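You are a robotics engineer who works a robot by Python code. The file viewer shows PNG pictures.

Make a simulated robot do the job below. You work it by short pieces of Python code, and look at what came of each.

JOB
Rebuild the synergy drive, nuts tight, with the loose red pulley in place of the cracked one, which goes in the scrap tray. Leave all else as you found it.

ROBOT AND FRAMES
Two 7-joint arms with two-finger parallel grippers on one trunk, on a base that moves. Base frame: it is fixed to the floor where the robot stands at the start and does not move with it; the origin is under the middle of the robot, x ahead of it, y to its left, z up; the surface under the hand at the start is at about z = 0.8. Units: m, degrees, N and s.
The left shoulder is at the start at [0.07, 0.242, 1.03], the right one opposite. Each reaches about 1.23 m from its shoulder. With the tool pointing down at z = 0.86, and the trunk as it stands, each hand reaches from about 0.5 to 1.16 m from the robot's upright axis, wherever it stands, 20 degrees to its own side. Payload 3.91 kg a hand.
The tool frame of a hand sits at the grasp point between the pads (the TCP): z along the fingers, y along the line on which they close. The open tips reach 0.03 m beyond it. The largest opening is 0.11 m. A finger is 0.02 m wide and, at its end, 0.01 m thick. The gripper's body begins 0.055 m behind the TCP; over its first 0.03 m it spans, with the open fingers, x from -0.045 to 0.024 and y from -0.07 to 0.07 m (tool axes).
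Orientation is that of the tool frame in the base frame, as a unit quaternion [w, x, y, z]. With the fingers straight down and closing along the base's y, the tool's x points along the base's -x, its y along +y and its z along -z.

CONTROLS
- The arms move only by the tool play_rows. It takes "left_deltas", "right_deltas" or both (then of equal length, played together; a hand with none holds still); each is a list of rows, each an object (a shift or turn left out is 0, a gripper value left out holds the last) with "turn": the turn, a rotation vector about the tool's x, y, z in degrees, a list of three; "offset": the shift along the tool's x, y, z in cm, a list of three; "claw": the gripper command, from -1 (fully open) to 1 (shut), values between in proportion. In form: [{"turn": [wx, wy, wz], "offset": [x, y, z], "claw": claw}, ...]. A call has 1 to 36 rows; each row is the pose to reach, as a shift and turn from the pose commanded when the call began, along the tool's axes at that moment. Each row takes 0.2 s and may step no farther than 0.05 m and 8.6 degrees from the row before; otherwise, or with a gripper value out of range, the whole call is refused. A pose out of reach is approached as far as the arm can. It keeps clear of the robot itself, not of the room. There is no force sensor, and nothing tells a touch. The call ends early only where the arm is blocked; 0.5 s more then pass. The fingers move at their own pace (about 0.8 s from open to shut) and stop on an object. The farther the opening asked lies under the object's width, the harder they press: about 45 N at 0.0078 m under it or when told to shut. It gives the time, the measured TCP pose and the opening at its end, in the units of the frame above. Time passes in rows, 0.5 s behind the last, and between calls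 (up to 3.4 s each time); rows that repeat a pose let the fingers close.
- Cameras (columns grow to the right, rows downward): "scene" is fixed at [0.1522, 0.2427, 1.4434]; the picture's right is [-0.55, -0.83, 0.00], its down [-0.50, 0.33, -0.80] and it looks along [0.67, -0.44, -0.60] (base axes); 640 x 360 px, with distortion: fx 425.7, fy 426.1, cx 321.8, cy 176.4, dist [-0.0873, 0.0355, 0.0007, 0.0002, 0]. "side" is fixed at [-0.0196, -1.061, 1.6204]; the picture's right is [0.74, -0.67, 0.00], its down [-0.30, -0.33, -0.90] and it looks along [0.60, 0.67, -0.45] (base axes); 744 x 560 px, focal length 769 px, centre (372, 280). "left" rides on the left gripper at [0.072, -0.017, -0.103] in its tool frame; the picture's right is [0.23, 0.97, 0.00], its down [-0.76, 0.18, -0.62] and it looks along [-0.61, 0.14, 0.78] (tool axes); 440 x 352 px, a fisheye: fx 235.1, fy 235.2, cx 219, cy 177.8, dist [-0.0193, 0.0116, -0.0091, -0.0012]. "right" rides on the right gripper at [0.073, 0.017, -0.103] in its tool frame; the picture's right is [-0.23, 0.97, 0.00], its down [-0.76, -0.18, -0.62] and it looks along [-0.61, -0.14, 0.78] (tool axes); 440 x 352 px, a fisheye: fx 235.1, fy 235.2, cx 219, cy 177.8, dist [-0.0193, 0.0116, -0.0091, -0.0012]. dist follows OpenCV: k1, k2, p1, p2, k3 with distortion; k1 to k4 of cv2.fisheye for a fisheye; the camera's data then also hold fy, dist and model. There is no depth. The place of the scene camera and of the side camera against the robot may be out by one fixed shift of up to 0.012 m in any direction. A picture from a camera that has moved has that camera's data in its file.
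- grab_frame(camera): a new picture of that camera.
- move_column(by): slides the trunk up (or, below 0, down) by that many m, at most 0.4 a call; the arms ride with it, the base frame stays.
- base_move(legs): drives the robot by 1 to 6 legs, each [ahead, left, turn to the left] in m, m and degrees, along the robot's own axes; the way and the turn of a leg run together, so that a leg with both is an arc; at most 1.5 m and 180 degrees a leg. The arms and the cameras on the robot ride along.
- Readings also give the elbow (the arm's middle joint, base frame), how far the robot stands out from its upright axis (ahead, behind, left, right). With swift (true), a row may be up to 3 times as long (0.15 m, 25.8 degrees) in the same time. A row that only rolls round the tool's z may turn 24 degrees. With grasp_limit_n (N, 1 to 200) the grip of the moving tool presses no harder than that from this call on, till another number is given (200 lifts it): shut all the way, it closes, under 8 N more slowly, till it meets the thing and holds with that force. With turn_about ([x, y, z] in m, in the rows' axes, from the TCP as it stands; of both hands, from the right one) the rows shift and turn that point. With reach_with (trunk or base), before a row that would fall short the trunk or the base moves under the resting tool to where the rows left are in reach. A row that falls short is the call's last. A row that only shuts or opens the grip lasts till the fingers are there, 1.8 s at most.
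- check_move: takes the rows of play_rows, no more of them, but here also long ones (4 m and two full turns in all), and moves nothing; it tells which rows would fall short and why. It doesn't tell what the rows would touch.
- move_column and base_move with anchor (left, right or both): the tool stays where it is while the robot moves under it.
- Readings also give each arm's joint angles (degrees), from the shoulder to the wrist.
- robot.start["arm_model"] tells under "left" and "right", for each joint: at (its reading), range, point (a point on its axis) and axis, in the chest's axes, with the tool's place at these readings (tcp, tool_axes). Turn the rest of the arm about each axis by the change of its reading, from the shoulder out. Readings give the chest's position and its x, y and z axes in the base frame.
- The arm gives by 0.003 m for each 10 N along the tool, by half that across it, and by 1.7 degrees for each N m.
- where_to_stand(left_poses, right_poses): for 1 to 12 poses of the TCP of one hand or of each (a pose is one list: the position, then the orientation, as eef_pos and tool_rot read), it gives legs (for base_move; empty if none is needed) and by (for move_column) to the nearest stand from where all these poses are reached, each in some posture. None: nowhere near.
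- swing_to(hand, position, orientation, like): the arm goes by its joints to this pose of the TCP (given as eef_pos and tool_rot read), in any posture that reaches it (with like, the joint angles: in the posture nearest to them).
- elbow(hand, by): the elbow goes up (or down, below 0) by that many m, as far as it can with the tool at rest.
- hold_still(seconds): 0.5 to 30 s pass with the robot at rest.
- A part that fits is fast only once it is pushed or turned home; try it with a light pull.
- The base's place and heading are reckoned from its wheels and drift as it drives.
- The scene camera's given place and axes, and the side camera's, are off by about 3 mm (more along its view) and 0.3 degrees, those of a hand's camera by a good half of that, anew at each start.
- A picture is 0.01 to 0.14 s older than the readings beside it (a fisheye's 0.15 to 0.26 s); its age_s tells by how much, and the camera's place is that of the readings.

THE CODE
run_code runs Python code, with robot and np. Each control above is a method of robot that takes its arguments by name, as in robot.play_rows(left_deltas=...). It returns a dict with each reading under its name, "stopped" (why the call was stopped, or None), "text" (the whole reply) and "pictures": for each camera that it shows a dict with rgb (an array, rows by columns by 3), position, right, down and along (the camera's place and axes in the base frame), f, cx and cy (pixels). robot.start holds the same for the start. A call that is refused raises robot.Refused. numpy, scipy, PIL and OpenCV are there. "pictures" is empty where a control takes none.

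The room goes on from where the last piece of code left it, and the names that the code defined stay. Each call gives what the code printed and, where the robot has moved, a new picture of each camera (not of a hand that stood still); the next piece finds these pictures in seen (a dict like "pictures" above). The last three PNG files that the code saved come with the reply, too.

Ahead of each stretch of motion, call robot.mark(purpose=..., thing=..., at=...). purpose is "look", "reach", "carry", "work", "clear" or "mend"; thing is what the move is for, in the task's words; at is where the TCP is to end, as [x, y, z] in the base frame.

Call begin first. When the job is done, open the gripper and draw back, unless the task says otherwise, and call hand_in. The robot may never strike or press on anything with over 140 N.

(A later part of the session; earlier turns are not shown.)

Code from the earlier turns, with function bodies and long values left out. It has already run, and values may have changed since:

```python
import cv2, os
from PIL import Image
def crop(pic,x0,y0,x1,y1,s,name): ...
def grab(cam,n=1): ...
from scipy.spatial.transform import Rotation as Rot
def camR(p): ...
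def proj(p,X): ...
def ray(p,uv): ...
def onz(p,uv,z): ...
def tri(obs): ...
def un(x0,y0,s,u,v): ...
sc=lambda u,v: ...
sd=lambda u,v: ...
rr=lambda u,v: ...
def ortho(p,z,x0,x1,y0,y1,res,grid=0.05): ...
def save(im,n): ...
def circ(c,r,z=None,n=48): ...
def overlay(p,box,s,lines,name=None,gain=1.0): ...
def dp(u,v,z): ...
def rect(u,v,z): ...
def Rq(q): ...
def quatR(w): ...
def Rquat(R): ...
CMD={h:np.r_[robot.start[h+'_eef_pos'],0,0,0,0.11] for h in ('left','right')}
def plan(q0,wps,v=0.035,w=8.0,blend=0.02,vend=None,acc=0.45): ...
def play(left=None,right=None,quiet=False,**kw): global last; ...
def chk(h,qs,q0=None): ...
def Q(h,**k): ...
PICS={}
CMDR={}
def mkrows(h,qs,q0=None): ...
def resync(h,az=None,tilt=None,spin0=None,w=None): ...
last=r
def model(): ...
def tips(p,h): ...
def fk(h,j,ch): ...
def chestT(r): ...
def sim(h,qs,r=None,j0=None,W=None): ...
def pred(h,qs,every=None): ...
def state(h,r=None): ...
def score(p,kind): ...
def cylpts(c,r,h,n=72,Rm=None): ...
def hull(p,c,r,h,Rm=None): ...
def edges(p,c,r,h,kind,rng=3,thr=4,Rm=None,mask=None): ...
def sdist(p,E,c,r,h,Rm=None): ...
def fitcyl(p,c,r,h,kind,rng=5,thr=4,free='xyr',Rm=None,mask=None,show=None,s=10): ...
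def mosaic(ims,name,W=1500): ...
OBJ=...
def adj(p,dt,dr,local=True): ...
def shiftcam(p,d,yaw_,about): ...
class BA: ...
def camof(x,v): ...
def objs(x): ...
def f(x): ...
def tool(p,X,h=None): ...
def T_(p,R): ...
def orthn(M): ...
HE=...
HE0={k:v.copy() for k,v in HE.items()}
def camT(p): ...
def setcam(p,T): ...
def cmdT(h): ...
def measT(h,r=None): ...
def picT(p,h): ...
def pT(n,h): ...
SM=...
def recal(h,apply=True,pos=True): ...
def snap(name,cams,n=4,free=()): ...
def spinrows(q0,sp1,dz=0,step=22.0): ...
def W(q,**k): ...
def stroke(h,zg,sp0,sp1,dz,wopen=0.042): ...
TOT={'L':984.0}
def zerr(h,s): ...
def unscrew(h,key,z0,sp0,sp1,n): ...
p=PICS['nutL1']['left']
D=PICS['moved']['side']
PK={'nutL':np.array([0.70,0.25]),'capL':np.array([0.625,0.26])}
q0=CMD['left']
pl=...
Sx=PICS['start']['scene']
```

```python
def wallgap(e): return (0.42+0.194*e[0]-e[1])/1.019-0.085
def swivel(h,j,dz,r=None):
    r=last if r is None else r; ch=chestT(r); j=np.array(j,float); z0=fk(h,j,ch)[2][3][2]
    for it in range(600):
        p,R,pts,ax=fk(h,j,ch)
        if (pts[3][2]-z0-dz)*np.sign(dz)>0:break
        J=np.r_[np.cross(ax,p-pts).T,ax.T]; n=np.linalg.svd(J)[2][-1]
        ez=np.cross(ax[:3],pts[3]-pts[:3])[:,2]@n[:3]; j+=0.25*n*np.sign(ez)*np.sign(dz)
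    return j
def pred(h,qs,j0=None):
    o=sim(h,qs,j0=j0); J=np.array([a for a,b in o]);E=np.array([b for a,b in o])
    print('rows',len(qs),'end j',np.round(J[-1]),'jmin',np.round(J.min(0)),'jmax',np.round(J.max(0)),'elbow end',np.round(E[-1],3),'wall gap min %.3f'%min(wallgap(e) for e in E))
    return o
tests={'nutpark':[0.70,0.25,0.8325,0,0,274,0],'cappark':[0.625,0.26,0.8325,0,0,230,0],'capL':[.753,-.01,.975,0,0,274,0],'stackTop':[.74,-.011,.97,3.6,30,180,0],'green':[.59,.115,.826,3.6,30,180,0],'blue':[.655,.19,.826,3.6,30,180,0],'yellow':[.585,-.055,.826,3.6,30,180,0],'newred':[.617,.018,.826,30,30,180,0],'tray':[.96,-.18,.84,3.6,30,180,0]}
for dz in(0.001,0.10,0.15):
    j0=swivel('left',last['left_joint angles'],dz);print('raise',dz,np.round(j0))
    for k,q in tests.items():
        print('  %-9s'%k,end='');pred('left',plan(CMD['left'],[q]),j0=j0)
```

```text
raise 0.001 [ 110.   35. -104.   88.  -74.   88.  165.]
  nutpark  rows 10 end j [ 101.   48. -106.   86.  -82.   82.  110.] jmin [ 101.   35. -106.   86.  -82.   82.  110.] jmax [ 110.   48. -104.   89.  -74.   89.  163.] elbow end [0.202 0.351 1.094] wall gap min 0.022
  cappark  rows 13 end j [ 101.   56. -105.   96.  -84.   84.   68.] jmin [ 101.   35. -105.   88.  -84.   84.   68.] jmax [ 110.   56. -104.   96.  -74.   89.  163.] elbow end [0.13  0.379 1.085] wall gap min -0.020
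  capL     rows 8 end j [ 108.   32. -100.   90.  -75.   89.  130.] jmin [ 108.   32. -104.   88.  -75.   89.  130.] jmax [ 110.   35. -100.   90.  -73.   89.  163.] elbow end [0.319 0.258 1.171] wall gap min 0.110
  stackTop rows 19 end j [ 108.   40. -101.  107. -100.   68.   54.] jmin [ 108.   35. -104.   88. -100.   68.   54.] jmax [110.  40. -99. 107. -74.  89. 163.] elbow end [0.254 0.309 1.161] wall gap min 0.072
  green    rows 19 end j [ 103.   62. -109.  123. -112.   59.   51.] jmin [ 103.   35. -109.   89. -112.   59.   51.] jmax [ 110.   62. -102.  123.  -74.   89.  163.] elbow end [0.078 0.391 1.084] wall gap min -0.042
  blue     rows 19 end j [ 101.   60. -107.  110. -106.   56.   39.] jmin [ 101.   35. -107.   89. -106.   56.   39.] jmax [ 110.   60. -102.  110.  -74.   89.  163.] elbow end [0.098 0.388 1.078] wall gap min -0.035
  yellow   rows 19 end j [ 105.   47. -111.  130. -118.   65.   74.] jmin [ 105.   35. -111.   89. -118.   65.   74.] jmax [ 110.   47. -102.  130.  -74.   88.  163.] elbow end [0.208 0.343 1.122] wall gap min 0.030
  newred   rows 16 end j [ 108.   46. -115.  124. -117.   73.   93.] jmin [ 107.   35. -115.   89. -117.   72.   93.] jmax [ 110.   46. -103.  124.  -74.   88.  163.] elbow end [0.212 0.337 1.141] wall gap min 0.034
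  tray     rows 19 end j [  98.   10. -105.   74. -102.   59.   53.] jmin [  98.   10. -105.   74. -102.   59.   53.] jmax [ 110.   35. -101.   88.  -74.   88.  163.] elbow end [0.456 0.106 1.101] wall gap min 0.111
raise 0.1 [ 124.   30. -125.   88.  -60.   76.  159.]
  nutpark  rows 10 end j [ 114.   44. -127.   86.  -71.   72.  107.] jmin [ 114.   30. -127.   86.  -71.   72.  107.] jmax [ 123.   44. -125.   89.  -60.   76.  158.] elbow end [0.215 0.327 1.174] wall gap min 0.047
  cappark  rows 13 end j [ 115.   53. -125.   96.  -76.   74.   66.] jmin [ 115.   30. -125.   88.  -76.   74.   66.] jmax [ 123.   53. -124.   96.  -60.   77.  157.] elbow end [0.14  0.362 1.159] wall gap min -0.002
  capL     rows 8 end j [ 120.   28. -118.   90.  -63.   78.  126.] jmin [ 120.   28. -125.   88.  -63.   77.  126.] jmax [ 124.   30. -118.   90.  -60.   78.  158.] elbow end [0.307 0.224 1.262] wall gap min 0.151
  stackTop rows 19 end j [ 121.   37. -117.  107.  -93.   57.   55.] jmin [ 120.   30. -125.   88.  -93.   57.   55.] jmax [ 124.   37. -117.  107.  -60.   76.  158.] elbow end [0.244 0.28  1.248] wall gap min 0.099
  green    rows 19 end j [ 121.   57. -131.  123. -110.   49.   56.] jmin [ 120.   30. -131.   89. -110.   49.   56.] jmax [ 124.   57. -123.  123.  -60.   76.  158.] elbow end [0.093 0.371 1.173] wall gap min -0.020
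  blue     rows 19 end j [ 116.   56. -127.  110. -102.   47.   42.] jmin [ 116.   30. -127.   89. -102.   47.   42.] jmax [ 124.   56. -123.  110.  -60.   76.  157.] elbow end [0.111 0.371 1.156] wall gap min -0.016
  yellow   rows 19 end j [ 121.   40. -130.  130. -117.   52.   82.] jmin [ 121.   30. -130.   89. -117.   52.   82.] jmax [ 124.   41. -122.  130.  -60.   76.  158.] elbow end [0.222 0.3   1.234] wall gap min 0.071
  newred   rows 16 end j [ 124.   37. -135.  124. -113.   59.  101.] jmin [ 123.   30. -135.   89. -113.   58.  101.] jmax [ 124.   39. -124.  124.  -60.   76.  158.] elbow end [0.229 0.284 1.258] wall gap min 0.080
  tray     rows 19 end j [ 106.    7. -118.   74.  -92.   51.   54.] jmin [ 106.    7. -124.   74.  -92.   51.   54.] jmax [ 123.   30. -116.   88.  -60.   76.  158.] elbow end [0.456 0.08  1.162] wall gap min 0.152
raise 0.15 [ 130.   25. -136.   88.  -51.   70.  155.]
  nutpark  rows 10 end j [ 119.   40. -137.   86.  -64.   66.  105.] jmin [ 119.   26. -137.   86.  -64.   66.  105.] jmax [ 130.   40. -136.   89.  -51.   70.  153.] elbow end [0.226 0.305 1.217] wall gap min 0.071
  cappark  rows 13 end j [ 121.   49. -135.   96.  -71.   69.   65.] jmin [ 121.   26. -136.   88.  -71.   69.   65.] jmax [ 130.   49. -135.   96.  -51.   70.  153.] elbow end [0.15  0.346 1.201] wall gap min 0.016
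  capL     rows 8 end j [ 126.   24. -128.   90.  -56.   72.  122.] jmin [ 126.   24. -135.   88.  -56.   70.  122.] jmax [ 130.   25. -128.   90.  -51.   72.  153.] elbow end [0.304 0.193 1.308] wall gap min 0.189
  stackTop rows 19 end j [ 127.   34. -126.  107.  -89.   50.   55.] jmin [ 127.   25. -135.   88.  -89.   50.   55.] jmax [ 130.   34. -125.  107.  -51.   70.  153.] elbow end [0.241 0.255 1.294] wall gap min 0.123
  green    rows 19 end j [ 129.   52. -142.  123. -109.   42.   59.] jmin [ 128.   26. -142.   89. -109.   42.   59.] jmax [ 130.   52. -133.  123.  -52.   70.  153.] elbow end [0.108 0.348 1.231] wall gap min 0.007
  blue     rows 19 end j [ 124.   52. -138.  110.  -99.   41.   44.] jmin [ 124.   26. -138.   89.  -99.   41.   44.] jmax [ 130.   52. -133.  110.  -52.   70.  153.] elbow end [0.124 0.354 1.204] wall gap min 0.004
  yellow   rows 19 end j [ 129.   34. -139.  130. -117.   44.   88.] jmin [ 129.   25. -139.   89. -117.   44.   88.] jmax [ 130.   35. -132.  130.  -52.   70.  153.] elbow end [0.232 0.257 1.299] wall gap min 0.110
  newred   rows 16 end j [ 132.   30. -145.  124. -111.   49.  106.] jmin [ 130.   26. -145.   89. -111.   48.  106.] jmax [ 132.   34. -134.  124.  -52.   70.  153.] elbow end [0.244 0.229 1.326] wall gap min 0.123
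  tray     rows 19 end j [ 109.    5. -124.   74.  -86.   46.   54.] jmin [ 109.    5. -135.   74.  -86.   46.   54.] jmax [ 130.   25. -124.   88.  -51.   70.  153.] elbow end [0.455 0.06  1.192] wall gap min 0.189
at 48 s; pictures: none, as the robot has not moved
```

```python
def fake(bx,by,hd):
    r=dict(last); x,y,h0=last['robot x, y, heading']; Rz=Rot.from_euler('z',hd-h0,degrees=True).as_matrix()
    f=lambda p:Rz@(np.array(p)-[x,y,0])+[bx,by,0]
    r['chest position']=f(last['chest position']); r['chest axes']=(Rz@np.array(last['chest axes']).T).T
    qs={}
    for h in('left','right'):
        r[h+'_eef_pos']=f(last[h+'_eef_pos']); qs[h]=W(CMD[h],p=r[h+'_eef_pos'],dspin=hd-h0)
    return r,qs
rt={'nutR':[.762,-.161,.974,0,0,0,0],'bridge':[.756,-.053,.965,0,0,94,0],'bridge2':[.756,-.053,.965,0,0,-86,0]}
for cand in [(-0.03,-0.52,30),(-0.05,-0.55,30),(0.0,-0.58,35),(-0.08,-0.5,30),(0.03,-0.6,40)]:
    r,qs=fake(*cand); print(cand,np.round(qs['left'][:3],3),np.round(qs['right'][:3],3))
    for h,ts in(('left',tests),('right',rt)):
        s_=''
        for k,q in ts.items():
            o=sim(h,plan(qs[h],[q],v=0.08,w=25),r=r); J=o[-1][0]
            s_+=' %s gap %.2f j2 %.0f j4 %.0f j6 %.0f j7 %.0f|'%(k,wallgap(o[-1][1]),J[1],J[3],J[5],J[6])
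        print('   ',h,s_)
```

```text
(-0.03, -0.52, 30) [0.643 0.04  0.983] [ 0.779 -0.465  1.129]
    left  nutpark gap 0.18 j2 32 j4 60 j6 84 j7 91| cappark gap 0.13 j2 42 j4 73 j6 84 j7 50| capL gap 0.26 j2 22 j4 73 j6 91 j7 113| stackTop gap 0.18 j2 33 j4 92 j6 65 j7 36| green gap 0.08 j2 53 j4 106 j6 55 j7 31| blue gap 0.10 j2 48 j4 91 j6 54 j7 19| yellow gap 0.12 j2 44 j4 117 j6 58 j7 54| newred gap 0.13 j2 41 j4 110 j6 65 j7 76| tray gap 0.42 j2 3 j4 58 j6 57 j7 34|
    right  nutR gap 1.10 j2 29 j4 86 j6 102 j7 -92| bridge gap 0.98 j2 17 j4 73 j6 102 j7 -188| bridge2 gap 0.99 j2 17 j4 73 j6 99 j7 -8|
(-0.05, -0.55, 30) [0.623 0.01  0.983] [ 0.759 -0.495  1.129]
    left  nutpark gap 0.23 j2 29 j4 51 j6 85 j7 85| cappark gap 0.17 j2 39 j4 65 j6 85 j7 46| capL gap 0.29 j2 21 j4 66 j6 91 j7 109| stackTop gap 0.21 j2 33 j4 87 j6 64 j7 31| green gap 0.11 j2 52 j4 101 j6 55 j7 26| blue gap 0.13 j2 47 j4 85 j6 54 j7 14| yellow gap 0.14 j2 45 j4 113 j6 57 j7 49| newred gap 0.16 j2 41 j4 106 j6 64 j7 72| tray gap 0.45 j2 1 j4 51 j6 57 j7 28|
    right  nutR gap 1.09 j2 25 j4 80 j6 102 j7 -95| bridge gap 0.97 j2 13 j4 65 j6 102 j7 -192| bridge2 gap 0.98 j2 13 j4 65 j6 99 j7 -12|
(0.0, -0.58, 35) [0.622 0.036 0.983] [ 0.801 -0.455  1.129]
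    left  nutpark gap 0.25 j2 27 j4 52 j6 85 j7 83| cappark gap 0.19 j2 37 j4 65 j6 85 j7 43| capL gap 0.30 j2 20 j4 70 j6 91 j7 108| stackTop gap 0.22 j2 32 j4 90 j6 64 j7 29| green gap 0.13 j2 51 j4 101 j6 54 j7 22| blue gap 0.16 j2 45 j4 85 j6 55 j7 10| yellow gap 0.16 j2 45 j4 115 j6 57 j7 46| newred gap 0.18 j2 41 j4 107 j6 63 j7 69| tray gap 0.45 j2 2 j4 58 j6 57 j7 29|
    right  nutR gap 1.11 j2 30 j4 86 j6 102 j7 -88| bridge gap 0.99 j2 18 j4 72 j6 102 j7 -185| bridge2 gap 1.00 j2 18 j4 72 j6 99 j7 -5|
(-0.08, -0.5, 30) [0.593 0.06  0.983] [ 0.729 -0.445  1.129]
    left  nutpark gap 0.20 j2 26 j4 52 j6 85 j7 89| cappark gap 0.13 j2 36 j4 66 j6 85 j7 50| capL gap 0.28 j2 16 j4 63 j6 91 j7 111| stackTop gap 0.19 j2 28 j4 85 j6 65 j7 34| green gap 0.07 j2 47 j4 101 j6 55 j7 32| blue gap 0.09 j2 43 j4 85 j6 54 j7 19| yellow gap 0.12 j2 39 j4 112 j6 58 j7 54| newred gap 0.13 j2 36 j4 104 j6 65 j7 76| tray gap 0.46 j2 -6 j4 43 j6 58 j7 26|
    right  nutR gap 1.08 j2 30 j4 81 j6 102 j7 -98| bridge gap 0.97 j2 18 j4 68 j6 102 j7 -194| bridge2 gap 0.97 j2 19 j4 68 j6 99 j7 -14|
(0.03, -0.6, 40) [0.596 0.068 0.983] [ 0.817 -0.406  1.129]
    left  nutpark gap 0.28 j2 22 j4 49 j6 85 j7 80| cappark gap 0.22 j2 32 j4 63 j6 85 j7 40| capL gap 0.32 j2 17 j4 69 j6 91 j7 106| stackTop gap 0.24 j2 29 j4 89 j6 64 j7 26| green gap 0.16 j2 47 j4 99 j6 55 j7 19| blue gap 0.18 j2 41 j4 83 j6 55 j7 7| yellow gap 0.18 j2 42 j4 114 j6 56 j7 43| newred gap 0.20 j2 38 j4 106 j6 62 j7 66| tray gap 0.46 j2 -1 j4 59 j6 57 j7 28|
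    right  nutR gap 1.12 j2 34 j4 91 j6 102 j7 -83| bridge gap 1.00 j2 23 j4 77 j6 103 j7 -179| bridge2 gap 1.01 j2 23 j4 77 j6 99 j7 0|
at 48 s; pictures: none, as the robot has not moved
```

```python
robot.mark(purpose='carry',thing='left nut, to a free place on the table',at=[0.70,0.25,0.833])
play(left=plan(CMD['left'],[Q('left',z=1.012)],v=0.015))
s=snap('nutLoff',['left','side'],free=('left',))
Tb={h:cmdT(h) for h in('left','right')}; b0=last['robot x, y, heading']
r=robot.base_move(legs=[[-0.085,-0.170,14.3]]); last=r; print(r['text'])
b1=r['robot x, y, heading']
def rebase(b0,b1):
    Rz=Rot.from_euler('z',b1[2]-b0[2],degrees=True).as_matrix(); E=T_(np.r_[b1[:2],0]-Rz@np.r_[b0[:2],0],Rz)
    for h in('left','right'):
        T=E@cmdT(h); q=CMD[h].copy();q[:3]=T[:3,3];q[5]+=b1[2]-b0[2];CMD[h]=q;CMDR[h]=(q.copy(),T[:3,:3])
        SM[h]=[(E@b,E@m) for b,m in SM[h]][-4:]
rebase(b0,b1);state('left');state('right')
s=snap('moved2',['left','right','side','scene'],free=('left','right'))
mosaic([overlay(PICS['nutLoff']['side'],(262,245,322,305),10,[],None,1.5),overlay(s['left'],(0,0,440,230),2,model(),None,1.3)],'a.png')
```

```text
left t=49.2 pos [0.7489 0.0547 1.012 ] err mm [-0.3 -0.4  0. ] rot err [ 0.11 -0.04 -0.05] w 0.0268 
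   j [111.4, 34.9, -102.4, 87.6, -73.0, 90.5, 164.3] elbow [0.2877, 0.2739, 1.1928] base [-0.0045, -0.3899, 20.7] chest [0.0086, -0.3884, 1.0298] [("left joints allow a turn about the tool's z of", [330.0, -10.0])] stop: None
   left picture pose - cmd mm [-1.6  1.   1.1] [ 0.04  0.08 -0.06]
time: 50.9
left_eef_pos: [0.6279, 0.029, 1.0096]
left_tool_rot: [-0.001, 0.279, 0.96, -0.002]
left_gripper_width: 0.0268
left_joint angles: [111.2, 34.9, -102.4, 87.4, -73.0, 90.5, 164.1]
left_elbow: [0.1299, 0.1301, 1.1905]
right_eef_pos: [0.8037, -0.4652, 1.1292]
right_tool_rot: [-0.001, -0.295, 0.955, -0.001]
right_gripper_width: 0.1101
right_joint angles: [100.6, 55.2, -71.1, 101.2, -78.1, 115.4, -130.4]
right_elbow: [0.7098, -0.9123, 1.1058]
trunk travel left (down, up): [-0.475, 0.465]
robot x, y, heading: [0.0058, -0.5817, 34.3]
stands out: [0.923, 0.27, 0.614, 0.76]
chest position: [0.015, -0.5808, 1.028]
chest axes: [[0.8263, 0.5631, -0.0111], [-0.5631, 0.8264, 0.0002], [0.0093, 0.006, 0.9999]]
left t=50.9 pos [0.6279 0.029  1.0096] err mm [-5.8  1.  -2.4] rot err [-0.19  0.17 -0.01] w 0.0268 
   j [111.2, 34.9, -102.4, 87.4, -73.0, 90.5, 164.1] elbow [0.1299, 0.1301, 1.1905] base [0.0058, -0.5817, 34.3] chest [0.015, -0.5808, 1.028] [] stop: None
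right t=50.9 pos [ 0.8037 -0.4652  1.1292] err mm [-5.   0.4 -0.1] rot err [-0.14  0.08  0.11] w 0.1101 
   j [100.6, 55.2, -71.1, 101.2, -78.1, 115.4, -130.4] elbow [0.7098, -0.9123, 1.1058] base [0.0058, -0.5817, 34.3] chest [0.015, -0.5808, 1.028] [] stop: None
   left picture pose - cmd mm [-6.   2.3 -2. ] [-0.16  0.03 -0.01]
   right picture pose - cmd mm [-2.5  1.   0.7] [-0.1   0.03  0.15]
at 51 s; pictures: scene, right, left, side, a.png
```

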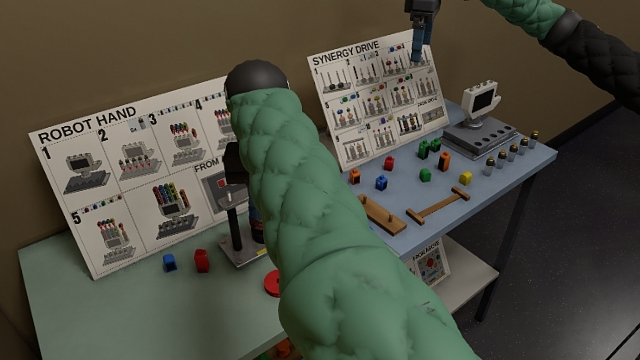

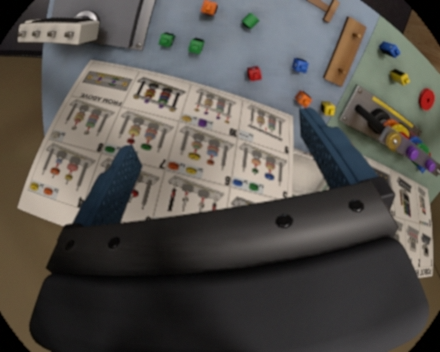

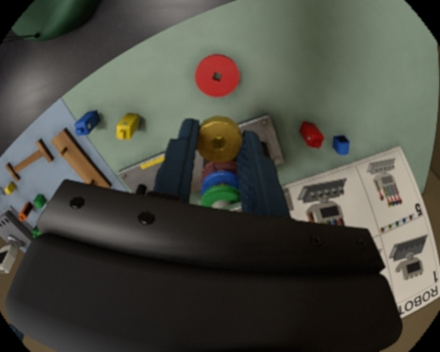

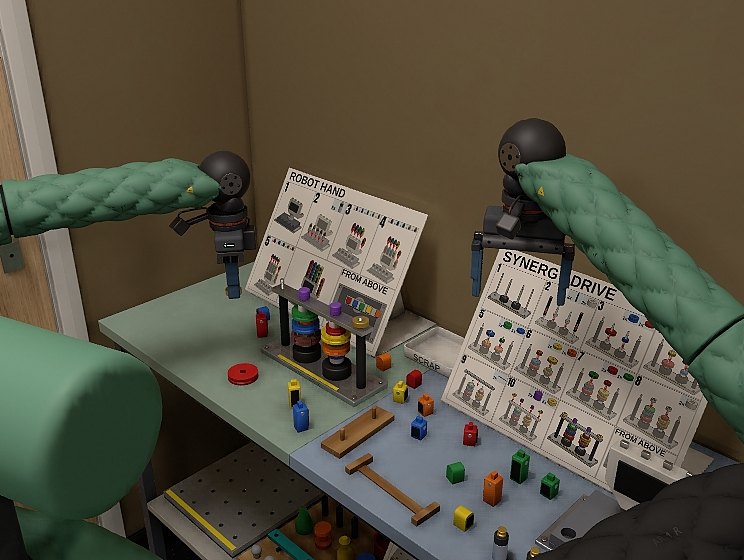

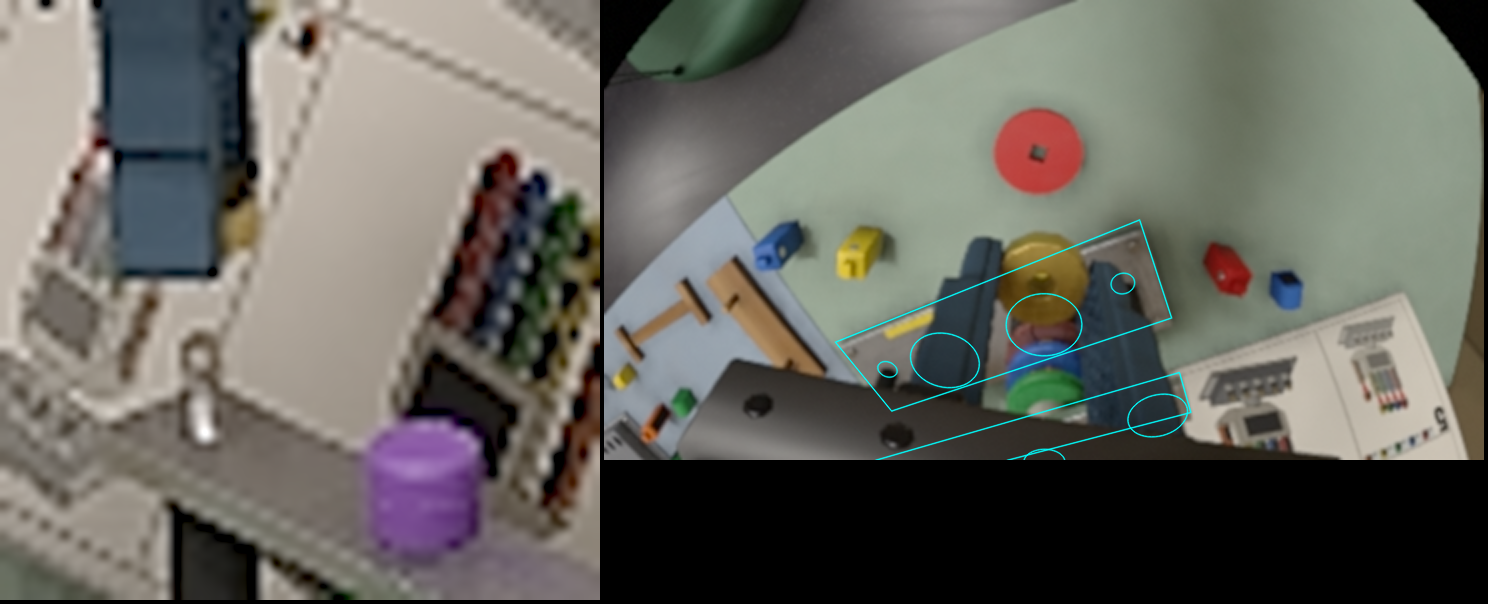

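```python
for h in SM: SM[h]=SM[h][-2:]; recal(h)
q0=CMD['left']
pl=plan(q0,[W(q0,p=[0.70,0.25,0.90],spin=274),W(q0,p=[0.70,0.25,0.842],spin=274),W(q0,p=[0.70,0.25,0.8325],spin=274)],v=[0.04,0.03,0.005],blend=[0.04,0])
o=sim('left',pl);print('wall gap',min(wallgap(e) for j,e in o))
play(left=pl)
s=snap('parkL',['left','side','scene'])
mosaic([overlay(s['side'],(170,270,250,350),8,tips(s['side'],'left'),None,1.5),overlay(s['left'],(150,80,290,200),5,[],None,1.3)],'a.png')
```

```text
left recal: shift at tool mm [-5.88  1.65 -2.18] rot [-0.17  0.1  -0.01] n 2
right recal: shift at tool mm [-3.76  0.69  0.27] rot [-0.08  0.01  0.13] n 2
wall gap 0.22188030932861663
left t=53.7 pos [0.7024 0.2479 0.835 ] err mm [ 2.4 -2.1  2.5] rot err [ 0.07  0.25 -0.19] w 0.0268 
   j [95.2, 28.1, -101.3, 52.7, -81.2, 85.3, 83.4] elbow [0.2081, 0.1136, 1.0661] base [0.0058, -0.5812, 34.2] chest [0.0137, -0.5807, 1.0303] [("left joints allow a turn about the tool's z of", [250.0, -90.0])] stop: None
   left picture pose - cmd mm [ 0.4 -2.2  3.9] [ 0.04  0.1  -0.16]
at 54 s; pictures: scene, right, left, side, a.png
```

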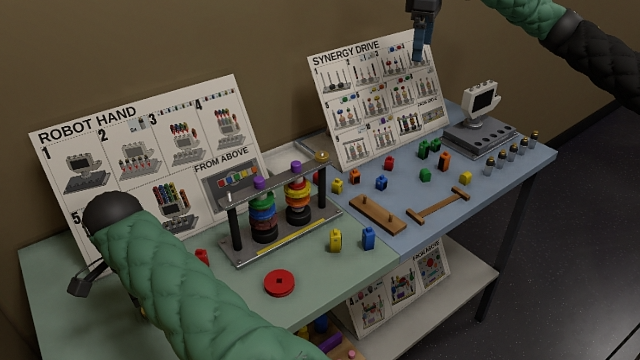

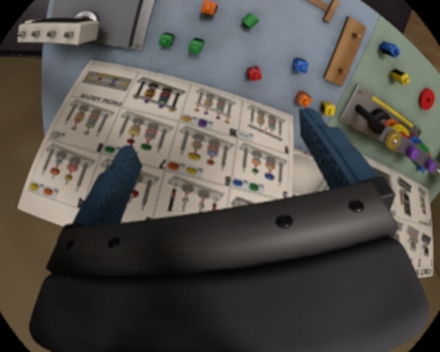

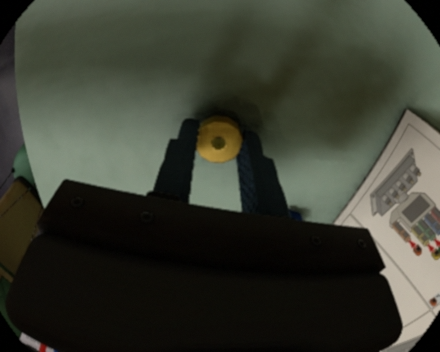

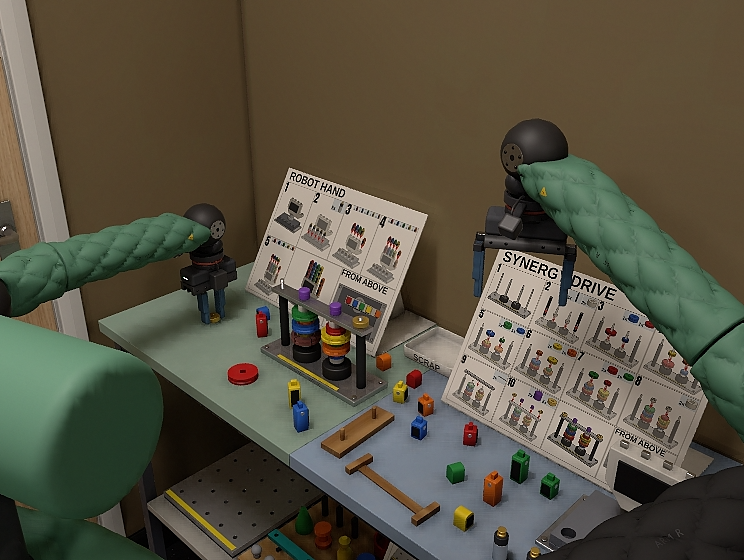

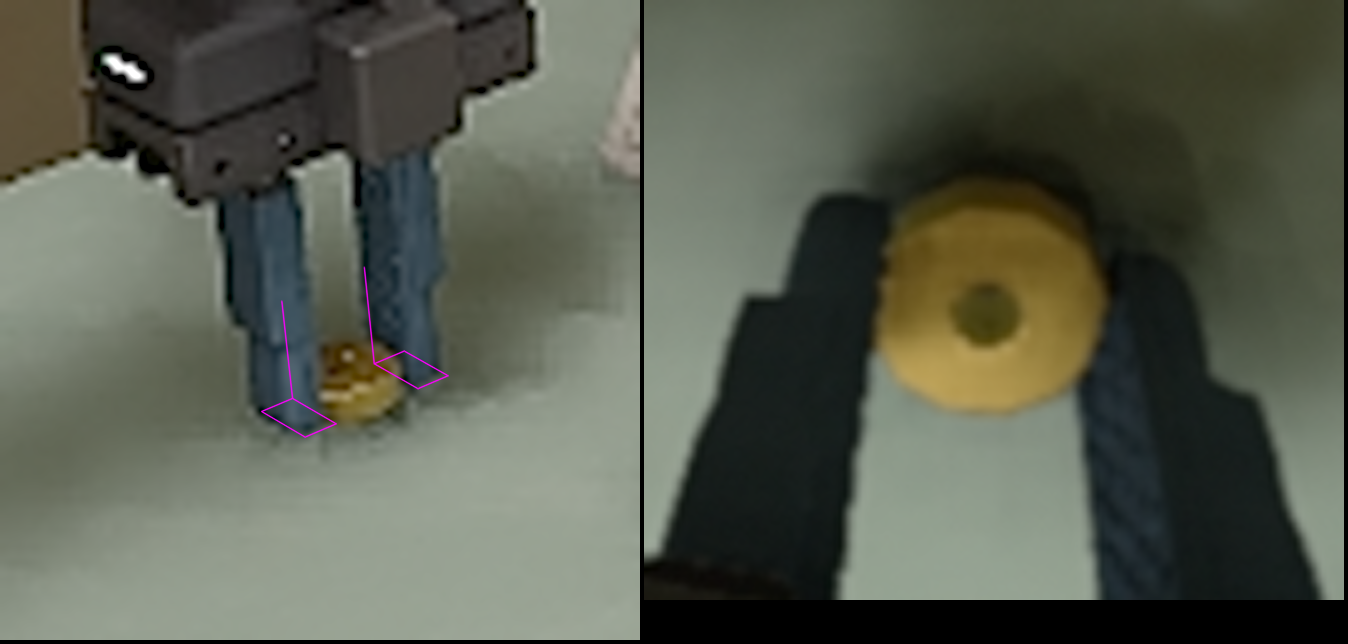

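```python
TEACH={}
robot.mark(purpose='clear',thing='left nut',at=[0.70,0.25,0.90])
q0=Q('left',dz=-0.0005); TEACH['nutL_park']=(cmdT('left'),CMD['left'].copy())
q1=W(q0,w=0.045)
play(left=[q0,q1],quiet=True)
robot.mark(purpose='reach',thing='left purple cap',at=[0.753,-0.010,0.975])
pl=plan(q1,[W(q1,z=0.93),W(q1,p=[0.73,0.13,1.03]),W(q1,p=[0.753,-0.010,1.03]),W(q1,p=[0.753,-0.010,1.002])],v=[0.03,0.04,0.04,0.02],blend=[0.04,0.05,0.02])
play(left=pl)
s=snap('hovCL',['left','side','scene'],free=('left',))
p=s['left'];ims=[]
for k in('capL','capR','nutR'):
    c,r_,h_,kind=OBJ[k]
    try:
        par,E,m,im=fitcyl(p,c+[0,0.002,.002],r_,h_,kind,show=True,s=6,rng=7); print(k,par,m,tool(p,par[:3]));ims.append(im)
    except Exception as e: print(k,e)
mosaic([overlay(p,(60,0,380,230),3,model(),None,1.3)]+ims[:1],'a.png')
```

```text
left t=57.8 pos [ 0.7536 -0.0137  1.004 ] err mm [ 0.6 -3.7  2. ] rot err [ 0.16  0.17 -0.19] w 0.0451 
   j [106.1, 21.0, -98.6, 69.9, -75.4, 92.3, 107.8] elbow [0.247, 0.0655, 1.1684] base [0.0058, -0.5812, 34.2] chest [0.0144, -0.5808, 1.0311] [("left joints allow a turn about the tool's z of", [280.0, -70.0])] stop: None
   left picture pose - cmd mm [ 1.1 -1.6  0.9] [ 0.1   0.1  -0.18]
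capL [ 0.7528 -0.0088  0.958   0.0101  0.017 ] 0.12352414039577297 [ 0.0012 -0.0001  0.044 ]
capR [ 0.7578 -0.0952  0.958   0.0105  0.017 ] 0.0819358514786046 [-0.0853 -0.0012  0.044 ]
numpy/_core/fromnumeric.py:3860: RuntimeWarning: Mean of empty slice.
  return _methods._mean(a, axis=axis, dtype=dtype,
numpy/_core/_methods.py:144: RuntimeWarning: invalid value encountered in scalar divide
  ret = ret.dtype.type(ret / rcount)
nutR [ 0.7618 -0.1605  0.95    0.015   0.009 ] nan [-0.1507 -0.0017  0.052 ]
at 58 s; pictures: scene, left, side, a.png
```

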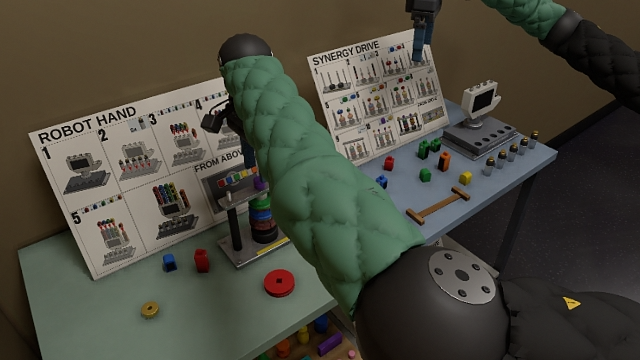

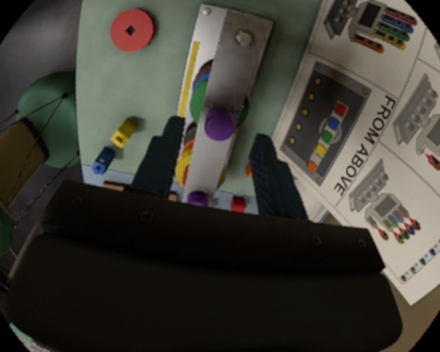

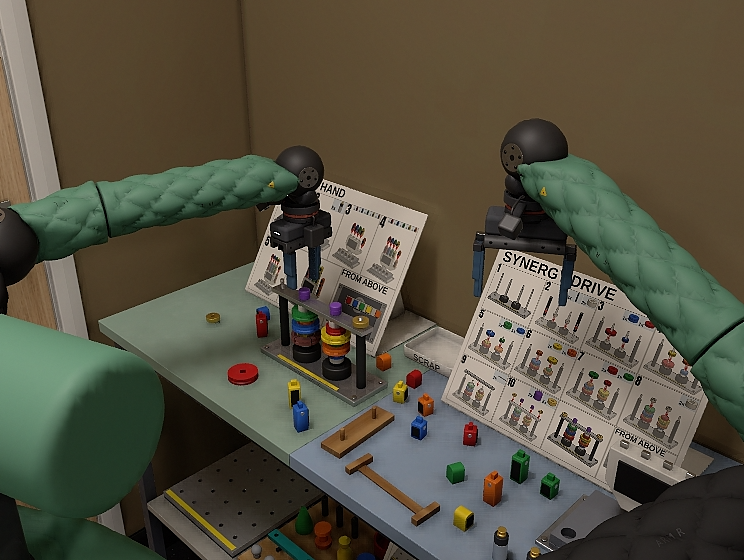

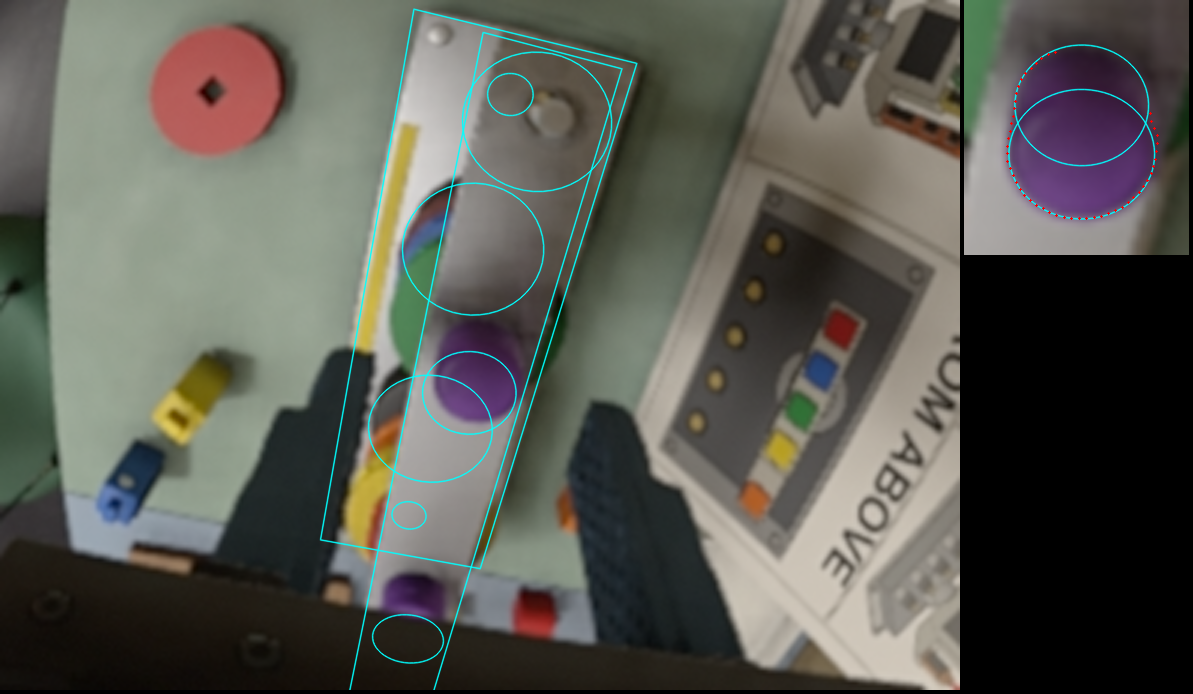

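```python
HE['left']=HE0['left'].copy();HE['left'][1,3]+=0.0005
pp=PICS['parkL']['left'];Tq=T_(pp['left_p'],pp['left_R'])
for m in(pp['left_meas'],pp['pic_T']):
    m=m.copy();m[2,3]=Tq[2,3]+0.0022;SM['left'].append((Tq,m))
def recal2(h):
    E=recal(h)
    if h=='left':
        for k in TEACH:
            if not k.startswith('R_'): T=E@TEACH[k][0];q=TEACH[k][1].copy();q[:3]=T[:3,3];TEACH[k]=(T,q)
    return E
recal2('left')
def cur(p,h='left'):
    T=cmdT(h);q=setcam(p,T@HE[h]);q[h+'_p']=T[:3,3];q[h+'_R']=T[:3,:3];return q
p=cur(PICS['hovCL']['left'])
par,E,m,im=fitcyl(p,[0.7535,-0.0105,0.9575],.0102,.0165,'purple');print(par,tool(p,par[:3]))
CL=par[:2].copy()
q0=CMD['left'];qg=W(q0,p=[CL[0],CL[1],0.9755],w=0.036)
pl=plan(q0,[qg],v=0.015)
play(left=pl+[W(qg,w=0)])
s=snap('capL0',['left','side']);TEACH['capL']=(cmdT('left'),CMD['left'].copy())
robot.mark(purpose='work',thing='pull the left purple cap off its shaft',at=[CL[0],CL[1],1.005])
q0=CMD['left']
play(left=[W(q0,dz=d) for d in(0.002,0.005,0.008,0.012,0.016,0.021,0.026,0.030)])
s=snap('capL1',['left','side'])
mosaic([overlay(PICS[n]['left'],(170,90,270,190),6,[],None,1.5) for n in('capL0','capL1')]+[overlay(PICS[n]['side'],(275,255,335,315),10,[],None,1.5) for n in('capL0','capL1')],'a.png',1250)
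```

```text
left recal: shift at tool mm [ 0.64 -1.8   1.01] rot [ 0.06  0.1  -0.12] n 6
[ 0.754  -0.0111  0.9575  0.0103  0.0165] [0.0006 0.0005 0.0455]
left t=59.7 pos [ 0.7549 -0.014   0.9745] err mm [ 0.9 -2.9 -1. ] rot err [-0.08 -0.08  0.05] w 0.0209 
   j [104.7, 21.4, -99.1, 70.8, -76.3, 90.6, 108.4] elbow [0.2472, 0.0726, 1.1548] base [0.0058, -0.5812, 34.2] chest [0.0147, -0.5808, 1.0311] [("left joints allow a turn about the tool's z of", [280.0, -80.0])] stop: None
   left picture pose - cmd mm [ 0.2 -1.3  1. ] [-0.11  0.05  0.17]
left t=61.7 pos [ 0.7542 -0.013   1.0067] err mm [ 0.2 -1.9  1.2] rot err [-0.08 -0.08  0.05] w 0.0209 
   j [106.0, 20.8, -98.3, 69.4, -75.4, 92.5, 107.8] elbow [0.2518, 0.0658, 1.1714] base [0.0058, -0.5812, 34.2] chest [0.0144, -0.5809, 1.0311] [("left joints allow a turn about the tool's z of", [280.0, -70.0])] stop: None
   left picture pose - cmd mm [ 0.5 -0.4  0.2] [-0.08  0.09  0.18]
at 62 s; pictures: scene, left, side, a.png
```

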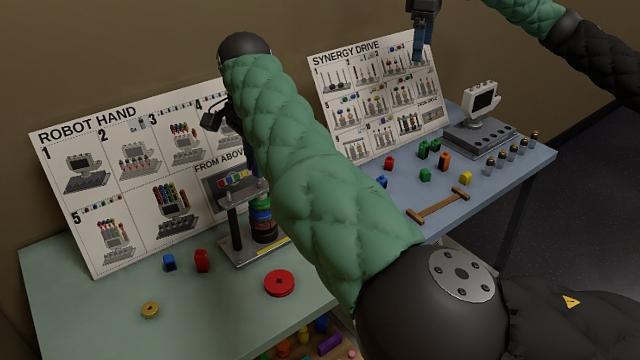

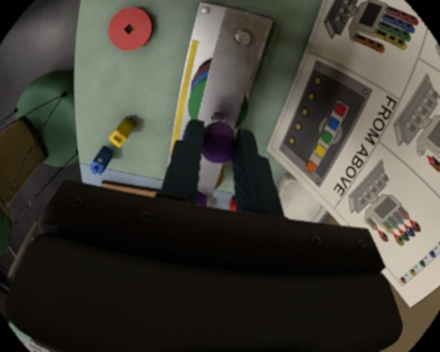

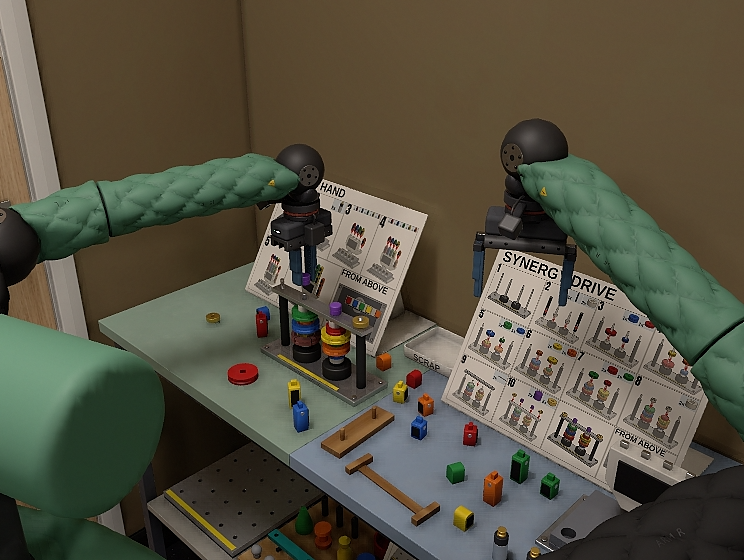

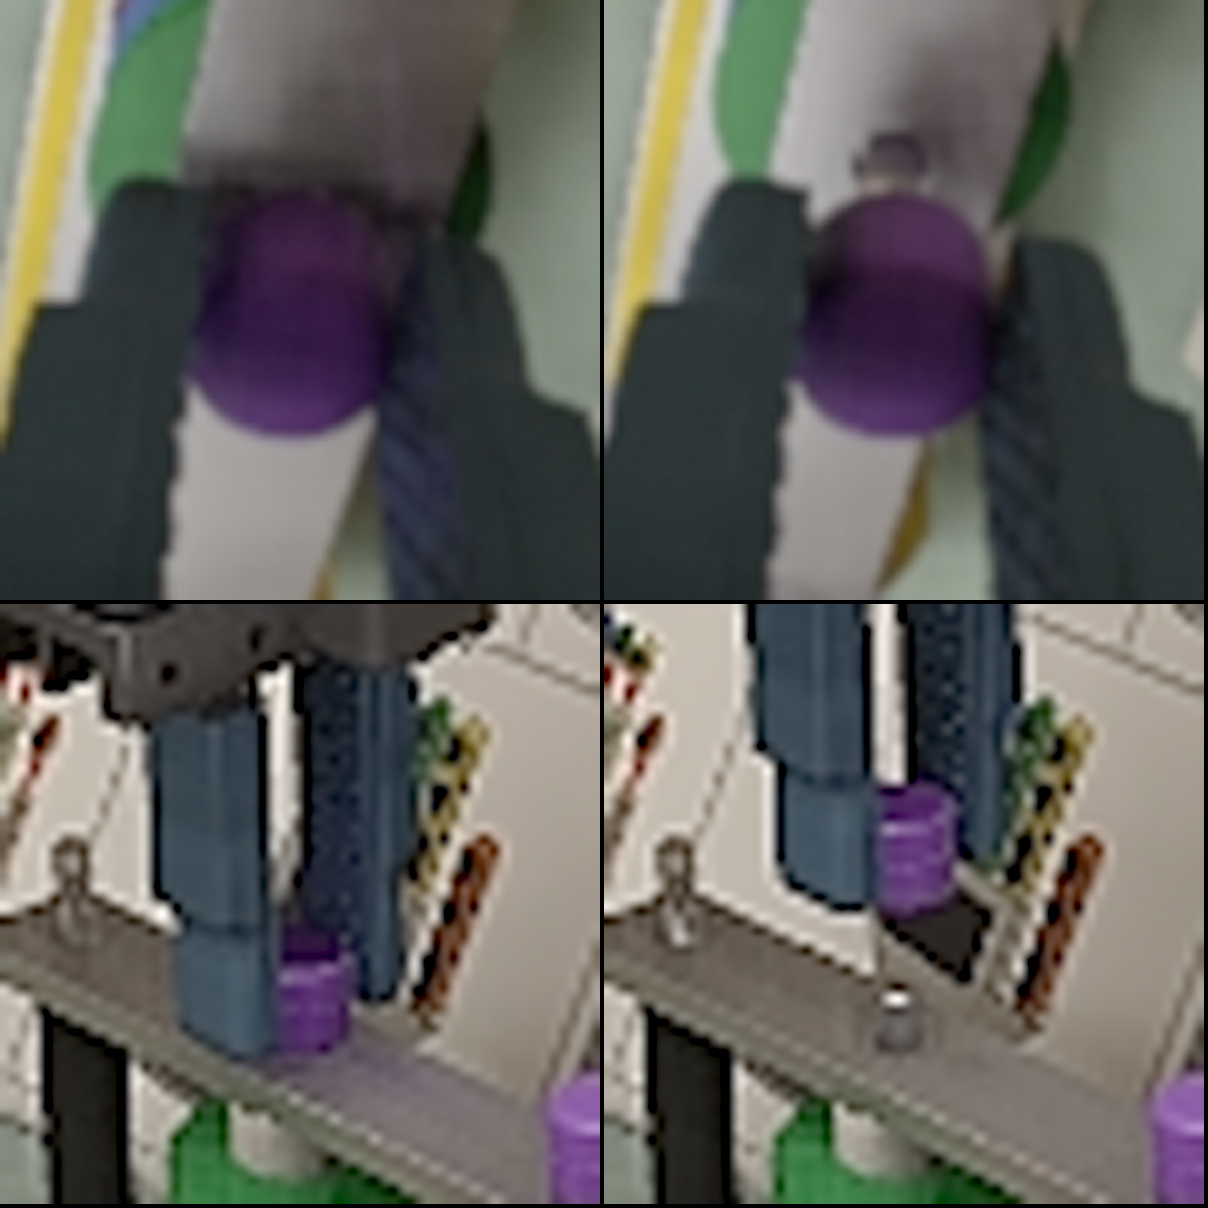

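```python
for n in('capL1',):
    pp=PICS[n]['left'];Tq=T_(pp['left_p'],pp['left_R']);SM['left']+=[(Tq,pp['left_meas']),(Tq,pp['pic_T'])]
def safe(h,pl):
    o=sim(h,pl);g=min(wallgap(e) for j,e in o);J=np.array([j for j,e in o]); print('   rows',len(pl),'wall gap %.3f'%g,'j7',np.round([J[:,6].min(),J[:,6].max()]),'end j',np.round(J[-1])); assert g>0.05; return pl
PK['capL']=np.array([0.635,0.275])
robot.mark(purpose='carry',thing='left purple cap, to a free place on the table',at=[0.635,0.275,0.836])
q0=CMD['left'];x,y=PK['capL']
pl=plan(q0,[W(q0,p=[0.73,0.05,1.02],spin=262),W(q0,p=[x,y,0.90],spin=214),W(q0,p=[x,y,0.846],spin=214),W(q0,p=[x,y,0.8358],spin=214)],v=[0.04,0.04,0.03,0.005],blend=[0.04,0.04,0])
play(left=safe('left',pl))
s=snap('parkCL',['left','side']);TEACH['capL_park']=(cmdT('left'),CMD['left'].copy())
mosaic([overlay(s['side'],(140,280,220,360),8,tips(s['side'],'left'),None,1.5),overlay(s['left'],(150,80,290,200),5,[],None,1.3)],'a.png')
```

```text
rows 14 wall gap 0.205 j7 [ 24. 105.] end j [  95.   36. -100.   61.  -83.   86.   24.]
left t=64.8 pos [0.6347 0.2731 0.8324] err mm [-0.3 -1.9 -3.4] rot err [ 0.07 -0.22  0.44] w 0.0209 
   j [94.5, 36.6, -98.7, 62.3, -84.2, 85.7, 25.3] elbow [0.1381, 0.1504, 1.0632] base [0.0058, -0.5812, 34.2] chest [0.0139, -0.5802, 1.0307] [("left joints allow a turn about the tool's z of", [190.0, -150.0])] stop: None
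   left picture pose - cmd mm [-1.7 -2.2 -1.8] [0.01 0.01 0.38]
at 65 s; pictures: scene, left, side, a.png
```

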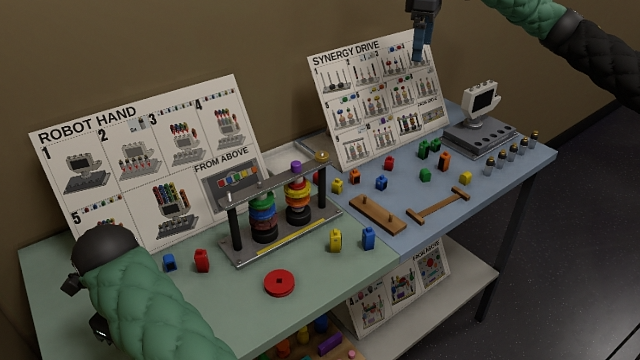

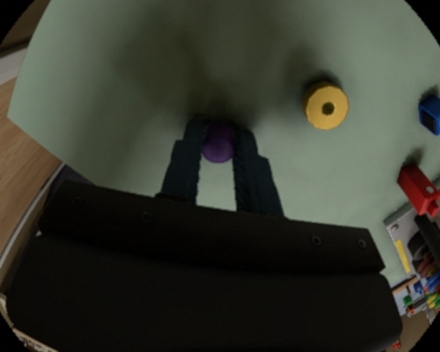

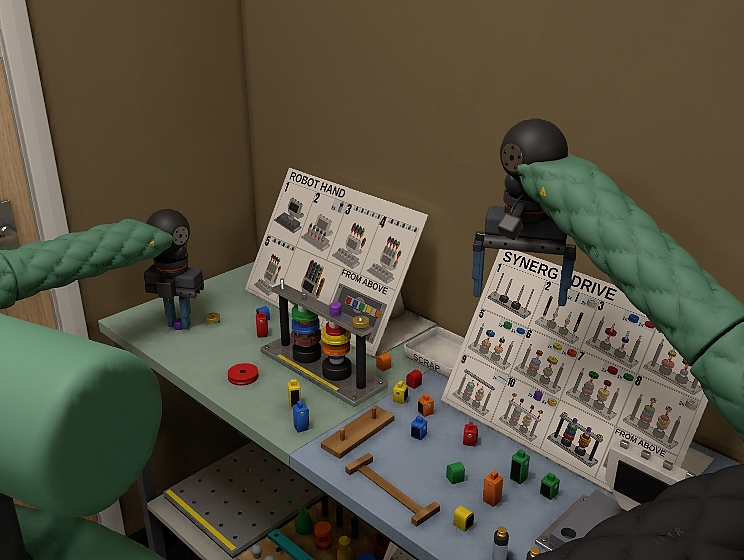

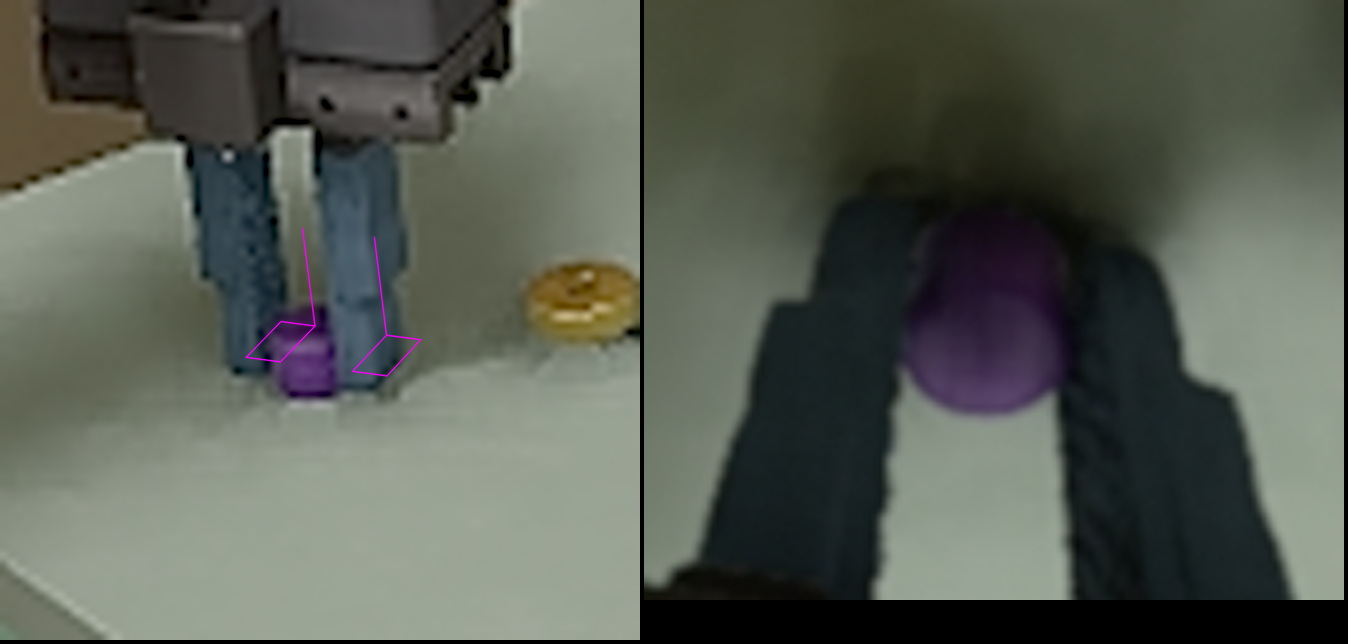

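```python
def imshift(a,b,box):
    x0,y0,x1,y1=box
    A=a['rgbf'].mean(2).astype(np.float32);B=b['rgbf'].mean(2).astype(np.float32)
    M=np.array([[1,0,x0],[0,1,y0]],np.float32)
    cc,M=cv2.findTransformECC(A[y0:y1,x0:x1].copy(),B,M,cv2.MOTION_TRANSLATION,(3,100,1e-6),None,1)
    return np.round(M[:,2]-[x0,y0],2),round(cc,3)
play(left=[Q('left',dz=-0.002)])
s=snap('parkCL2',['left','side'])
print(imshift(PICS['parkCL']['side'],s['side'],(145,262,205,300)),imshift(PICS['parkCL']['left'],s['left'],(295,70,360,140)))
```

```text
left t=65.3 pos [0.6344 0.2721 0.8325] err mm [-0.6 -2.9 -1.3] rot err [ 0.07 -0.22  0.3 ] w 0.0209 
   j [94.5, 36.6, -98.7, 62.3, -84.3, 85.7, 25.3] elbow [0.1393, 0.1509, 1.0612] base [0.0058, -0.5812, 34.2] chest [0.0138, -0.5803, 1.0307] [("left joints allow a turn about the tool's z of", [190.0, -150.0])] stop: None
   left picture pose - cmd mm [-1.2 -1.9  0.1] [ 0.06 -0.2   0.4 ]
(array([-0.15,  0.36]), 0.947) (array([0.5 , 0.24]), 0.999)
at 65 s; pictures: scene, side
```

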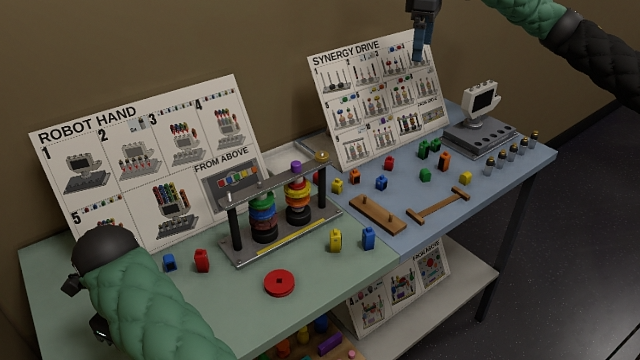

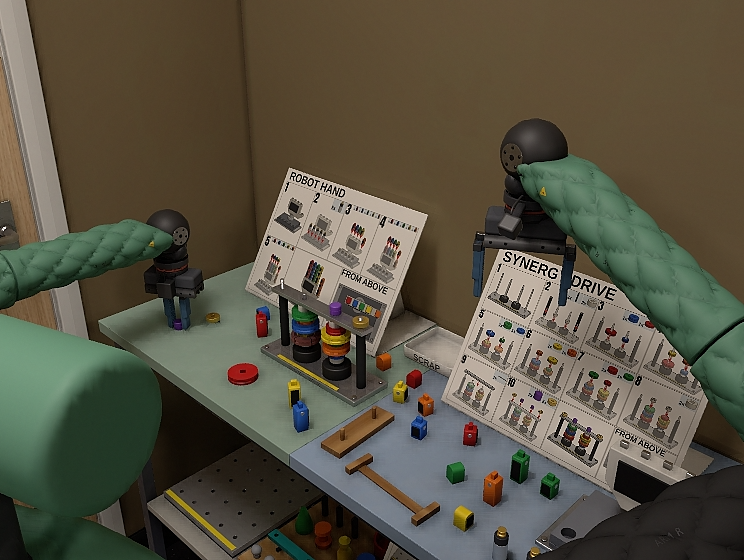

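```python
TEACH['capL_park']=(cmdT('left'),CMD['left'].copy())
robot.mark(purpose='clear',thing='left purple cap',at=[0.635,0.275,0.90])
q1=Q('left',w=0.04,dz=0.001)
play(left=[Q('left',dz=0.001),q1],quiet=True)
CR=CL+[0.0054,-0.0858]
robot.mark(purpose='reach',thing='right purple cap',at=[CR[0],CR[1],0.9755])
pl=plan(q1,[W(q1,z=0.93),W(q1,p=[0.70,0.10,1.03],spin=184),W(q1,p=[CR[0],CR[1],1.03],spin=154),W(q1,p=[CR[0],CR[1],1.002],spin=154)],v=[0.03,0.04,0.04,0.02],blend=[0.04,0.05,0.02])
play(left=safe('left',pl))
s=snap('hovCR',['left','side'],free=('left',))
p=s['left']
par,E,m,im=fitcyl(p,[CR[0],CR[1],0.9575],.0102,.0165,'purple',show=True);print(par,m,tool(p,par[:3]))
par2,E,m,im2=fitcyl(p,[CR[0]+.004,CR[1]-.065,0.951],.0143,.01,'brass',show=True);print(par2,m)
mosaic([overlay(p,(60,0,380,230),3,[],None,1.3),im,im2],'a.png')
```

```text
rows 16 wall gap 0.205 j7 [-4. 24.] end j [103.  18. -92.  74. -79.  96.  -4.]
left t=69.8 pos [ 0.7632 -0.1004  1.0009] err mm [ 3.8 -3.5 -1.1] rot err [-0.14 -0.09 -0.02] w 0.0399 
   j [103.5, 17.9, -92.6, 74.1, -78.4, 94.4, -3.8] elbow [0.2783, 0.05, 1.1489] base [0.0058, -0.5812, 34.2] chest [0.0153, -0.5817, 1.0292] [("left joints allow a turn about the tool's z of", [160.0, -180.0])] stop: None
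   left picture pose - cmd mm [ 3.5 -2.7  0. ] [-0.16 -0.02  0.01]
[ 0.7572 -0.0971  0.9575  0.0103  0.0165] 0.20786932582439022 [-0.0019  0.0011  0.0445]
[ 0.7599 -0.1622  0.951   0.0145  0.01  ] 0.29588984981342037
at 70 s; pictures: scene, left, side, a.png
```

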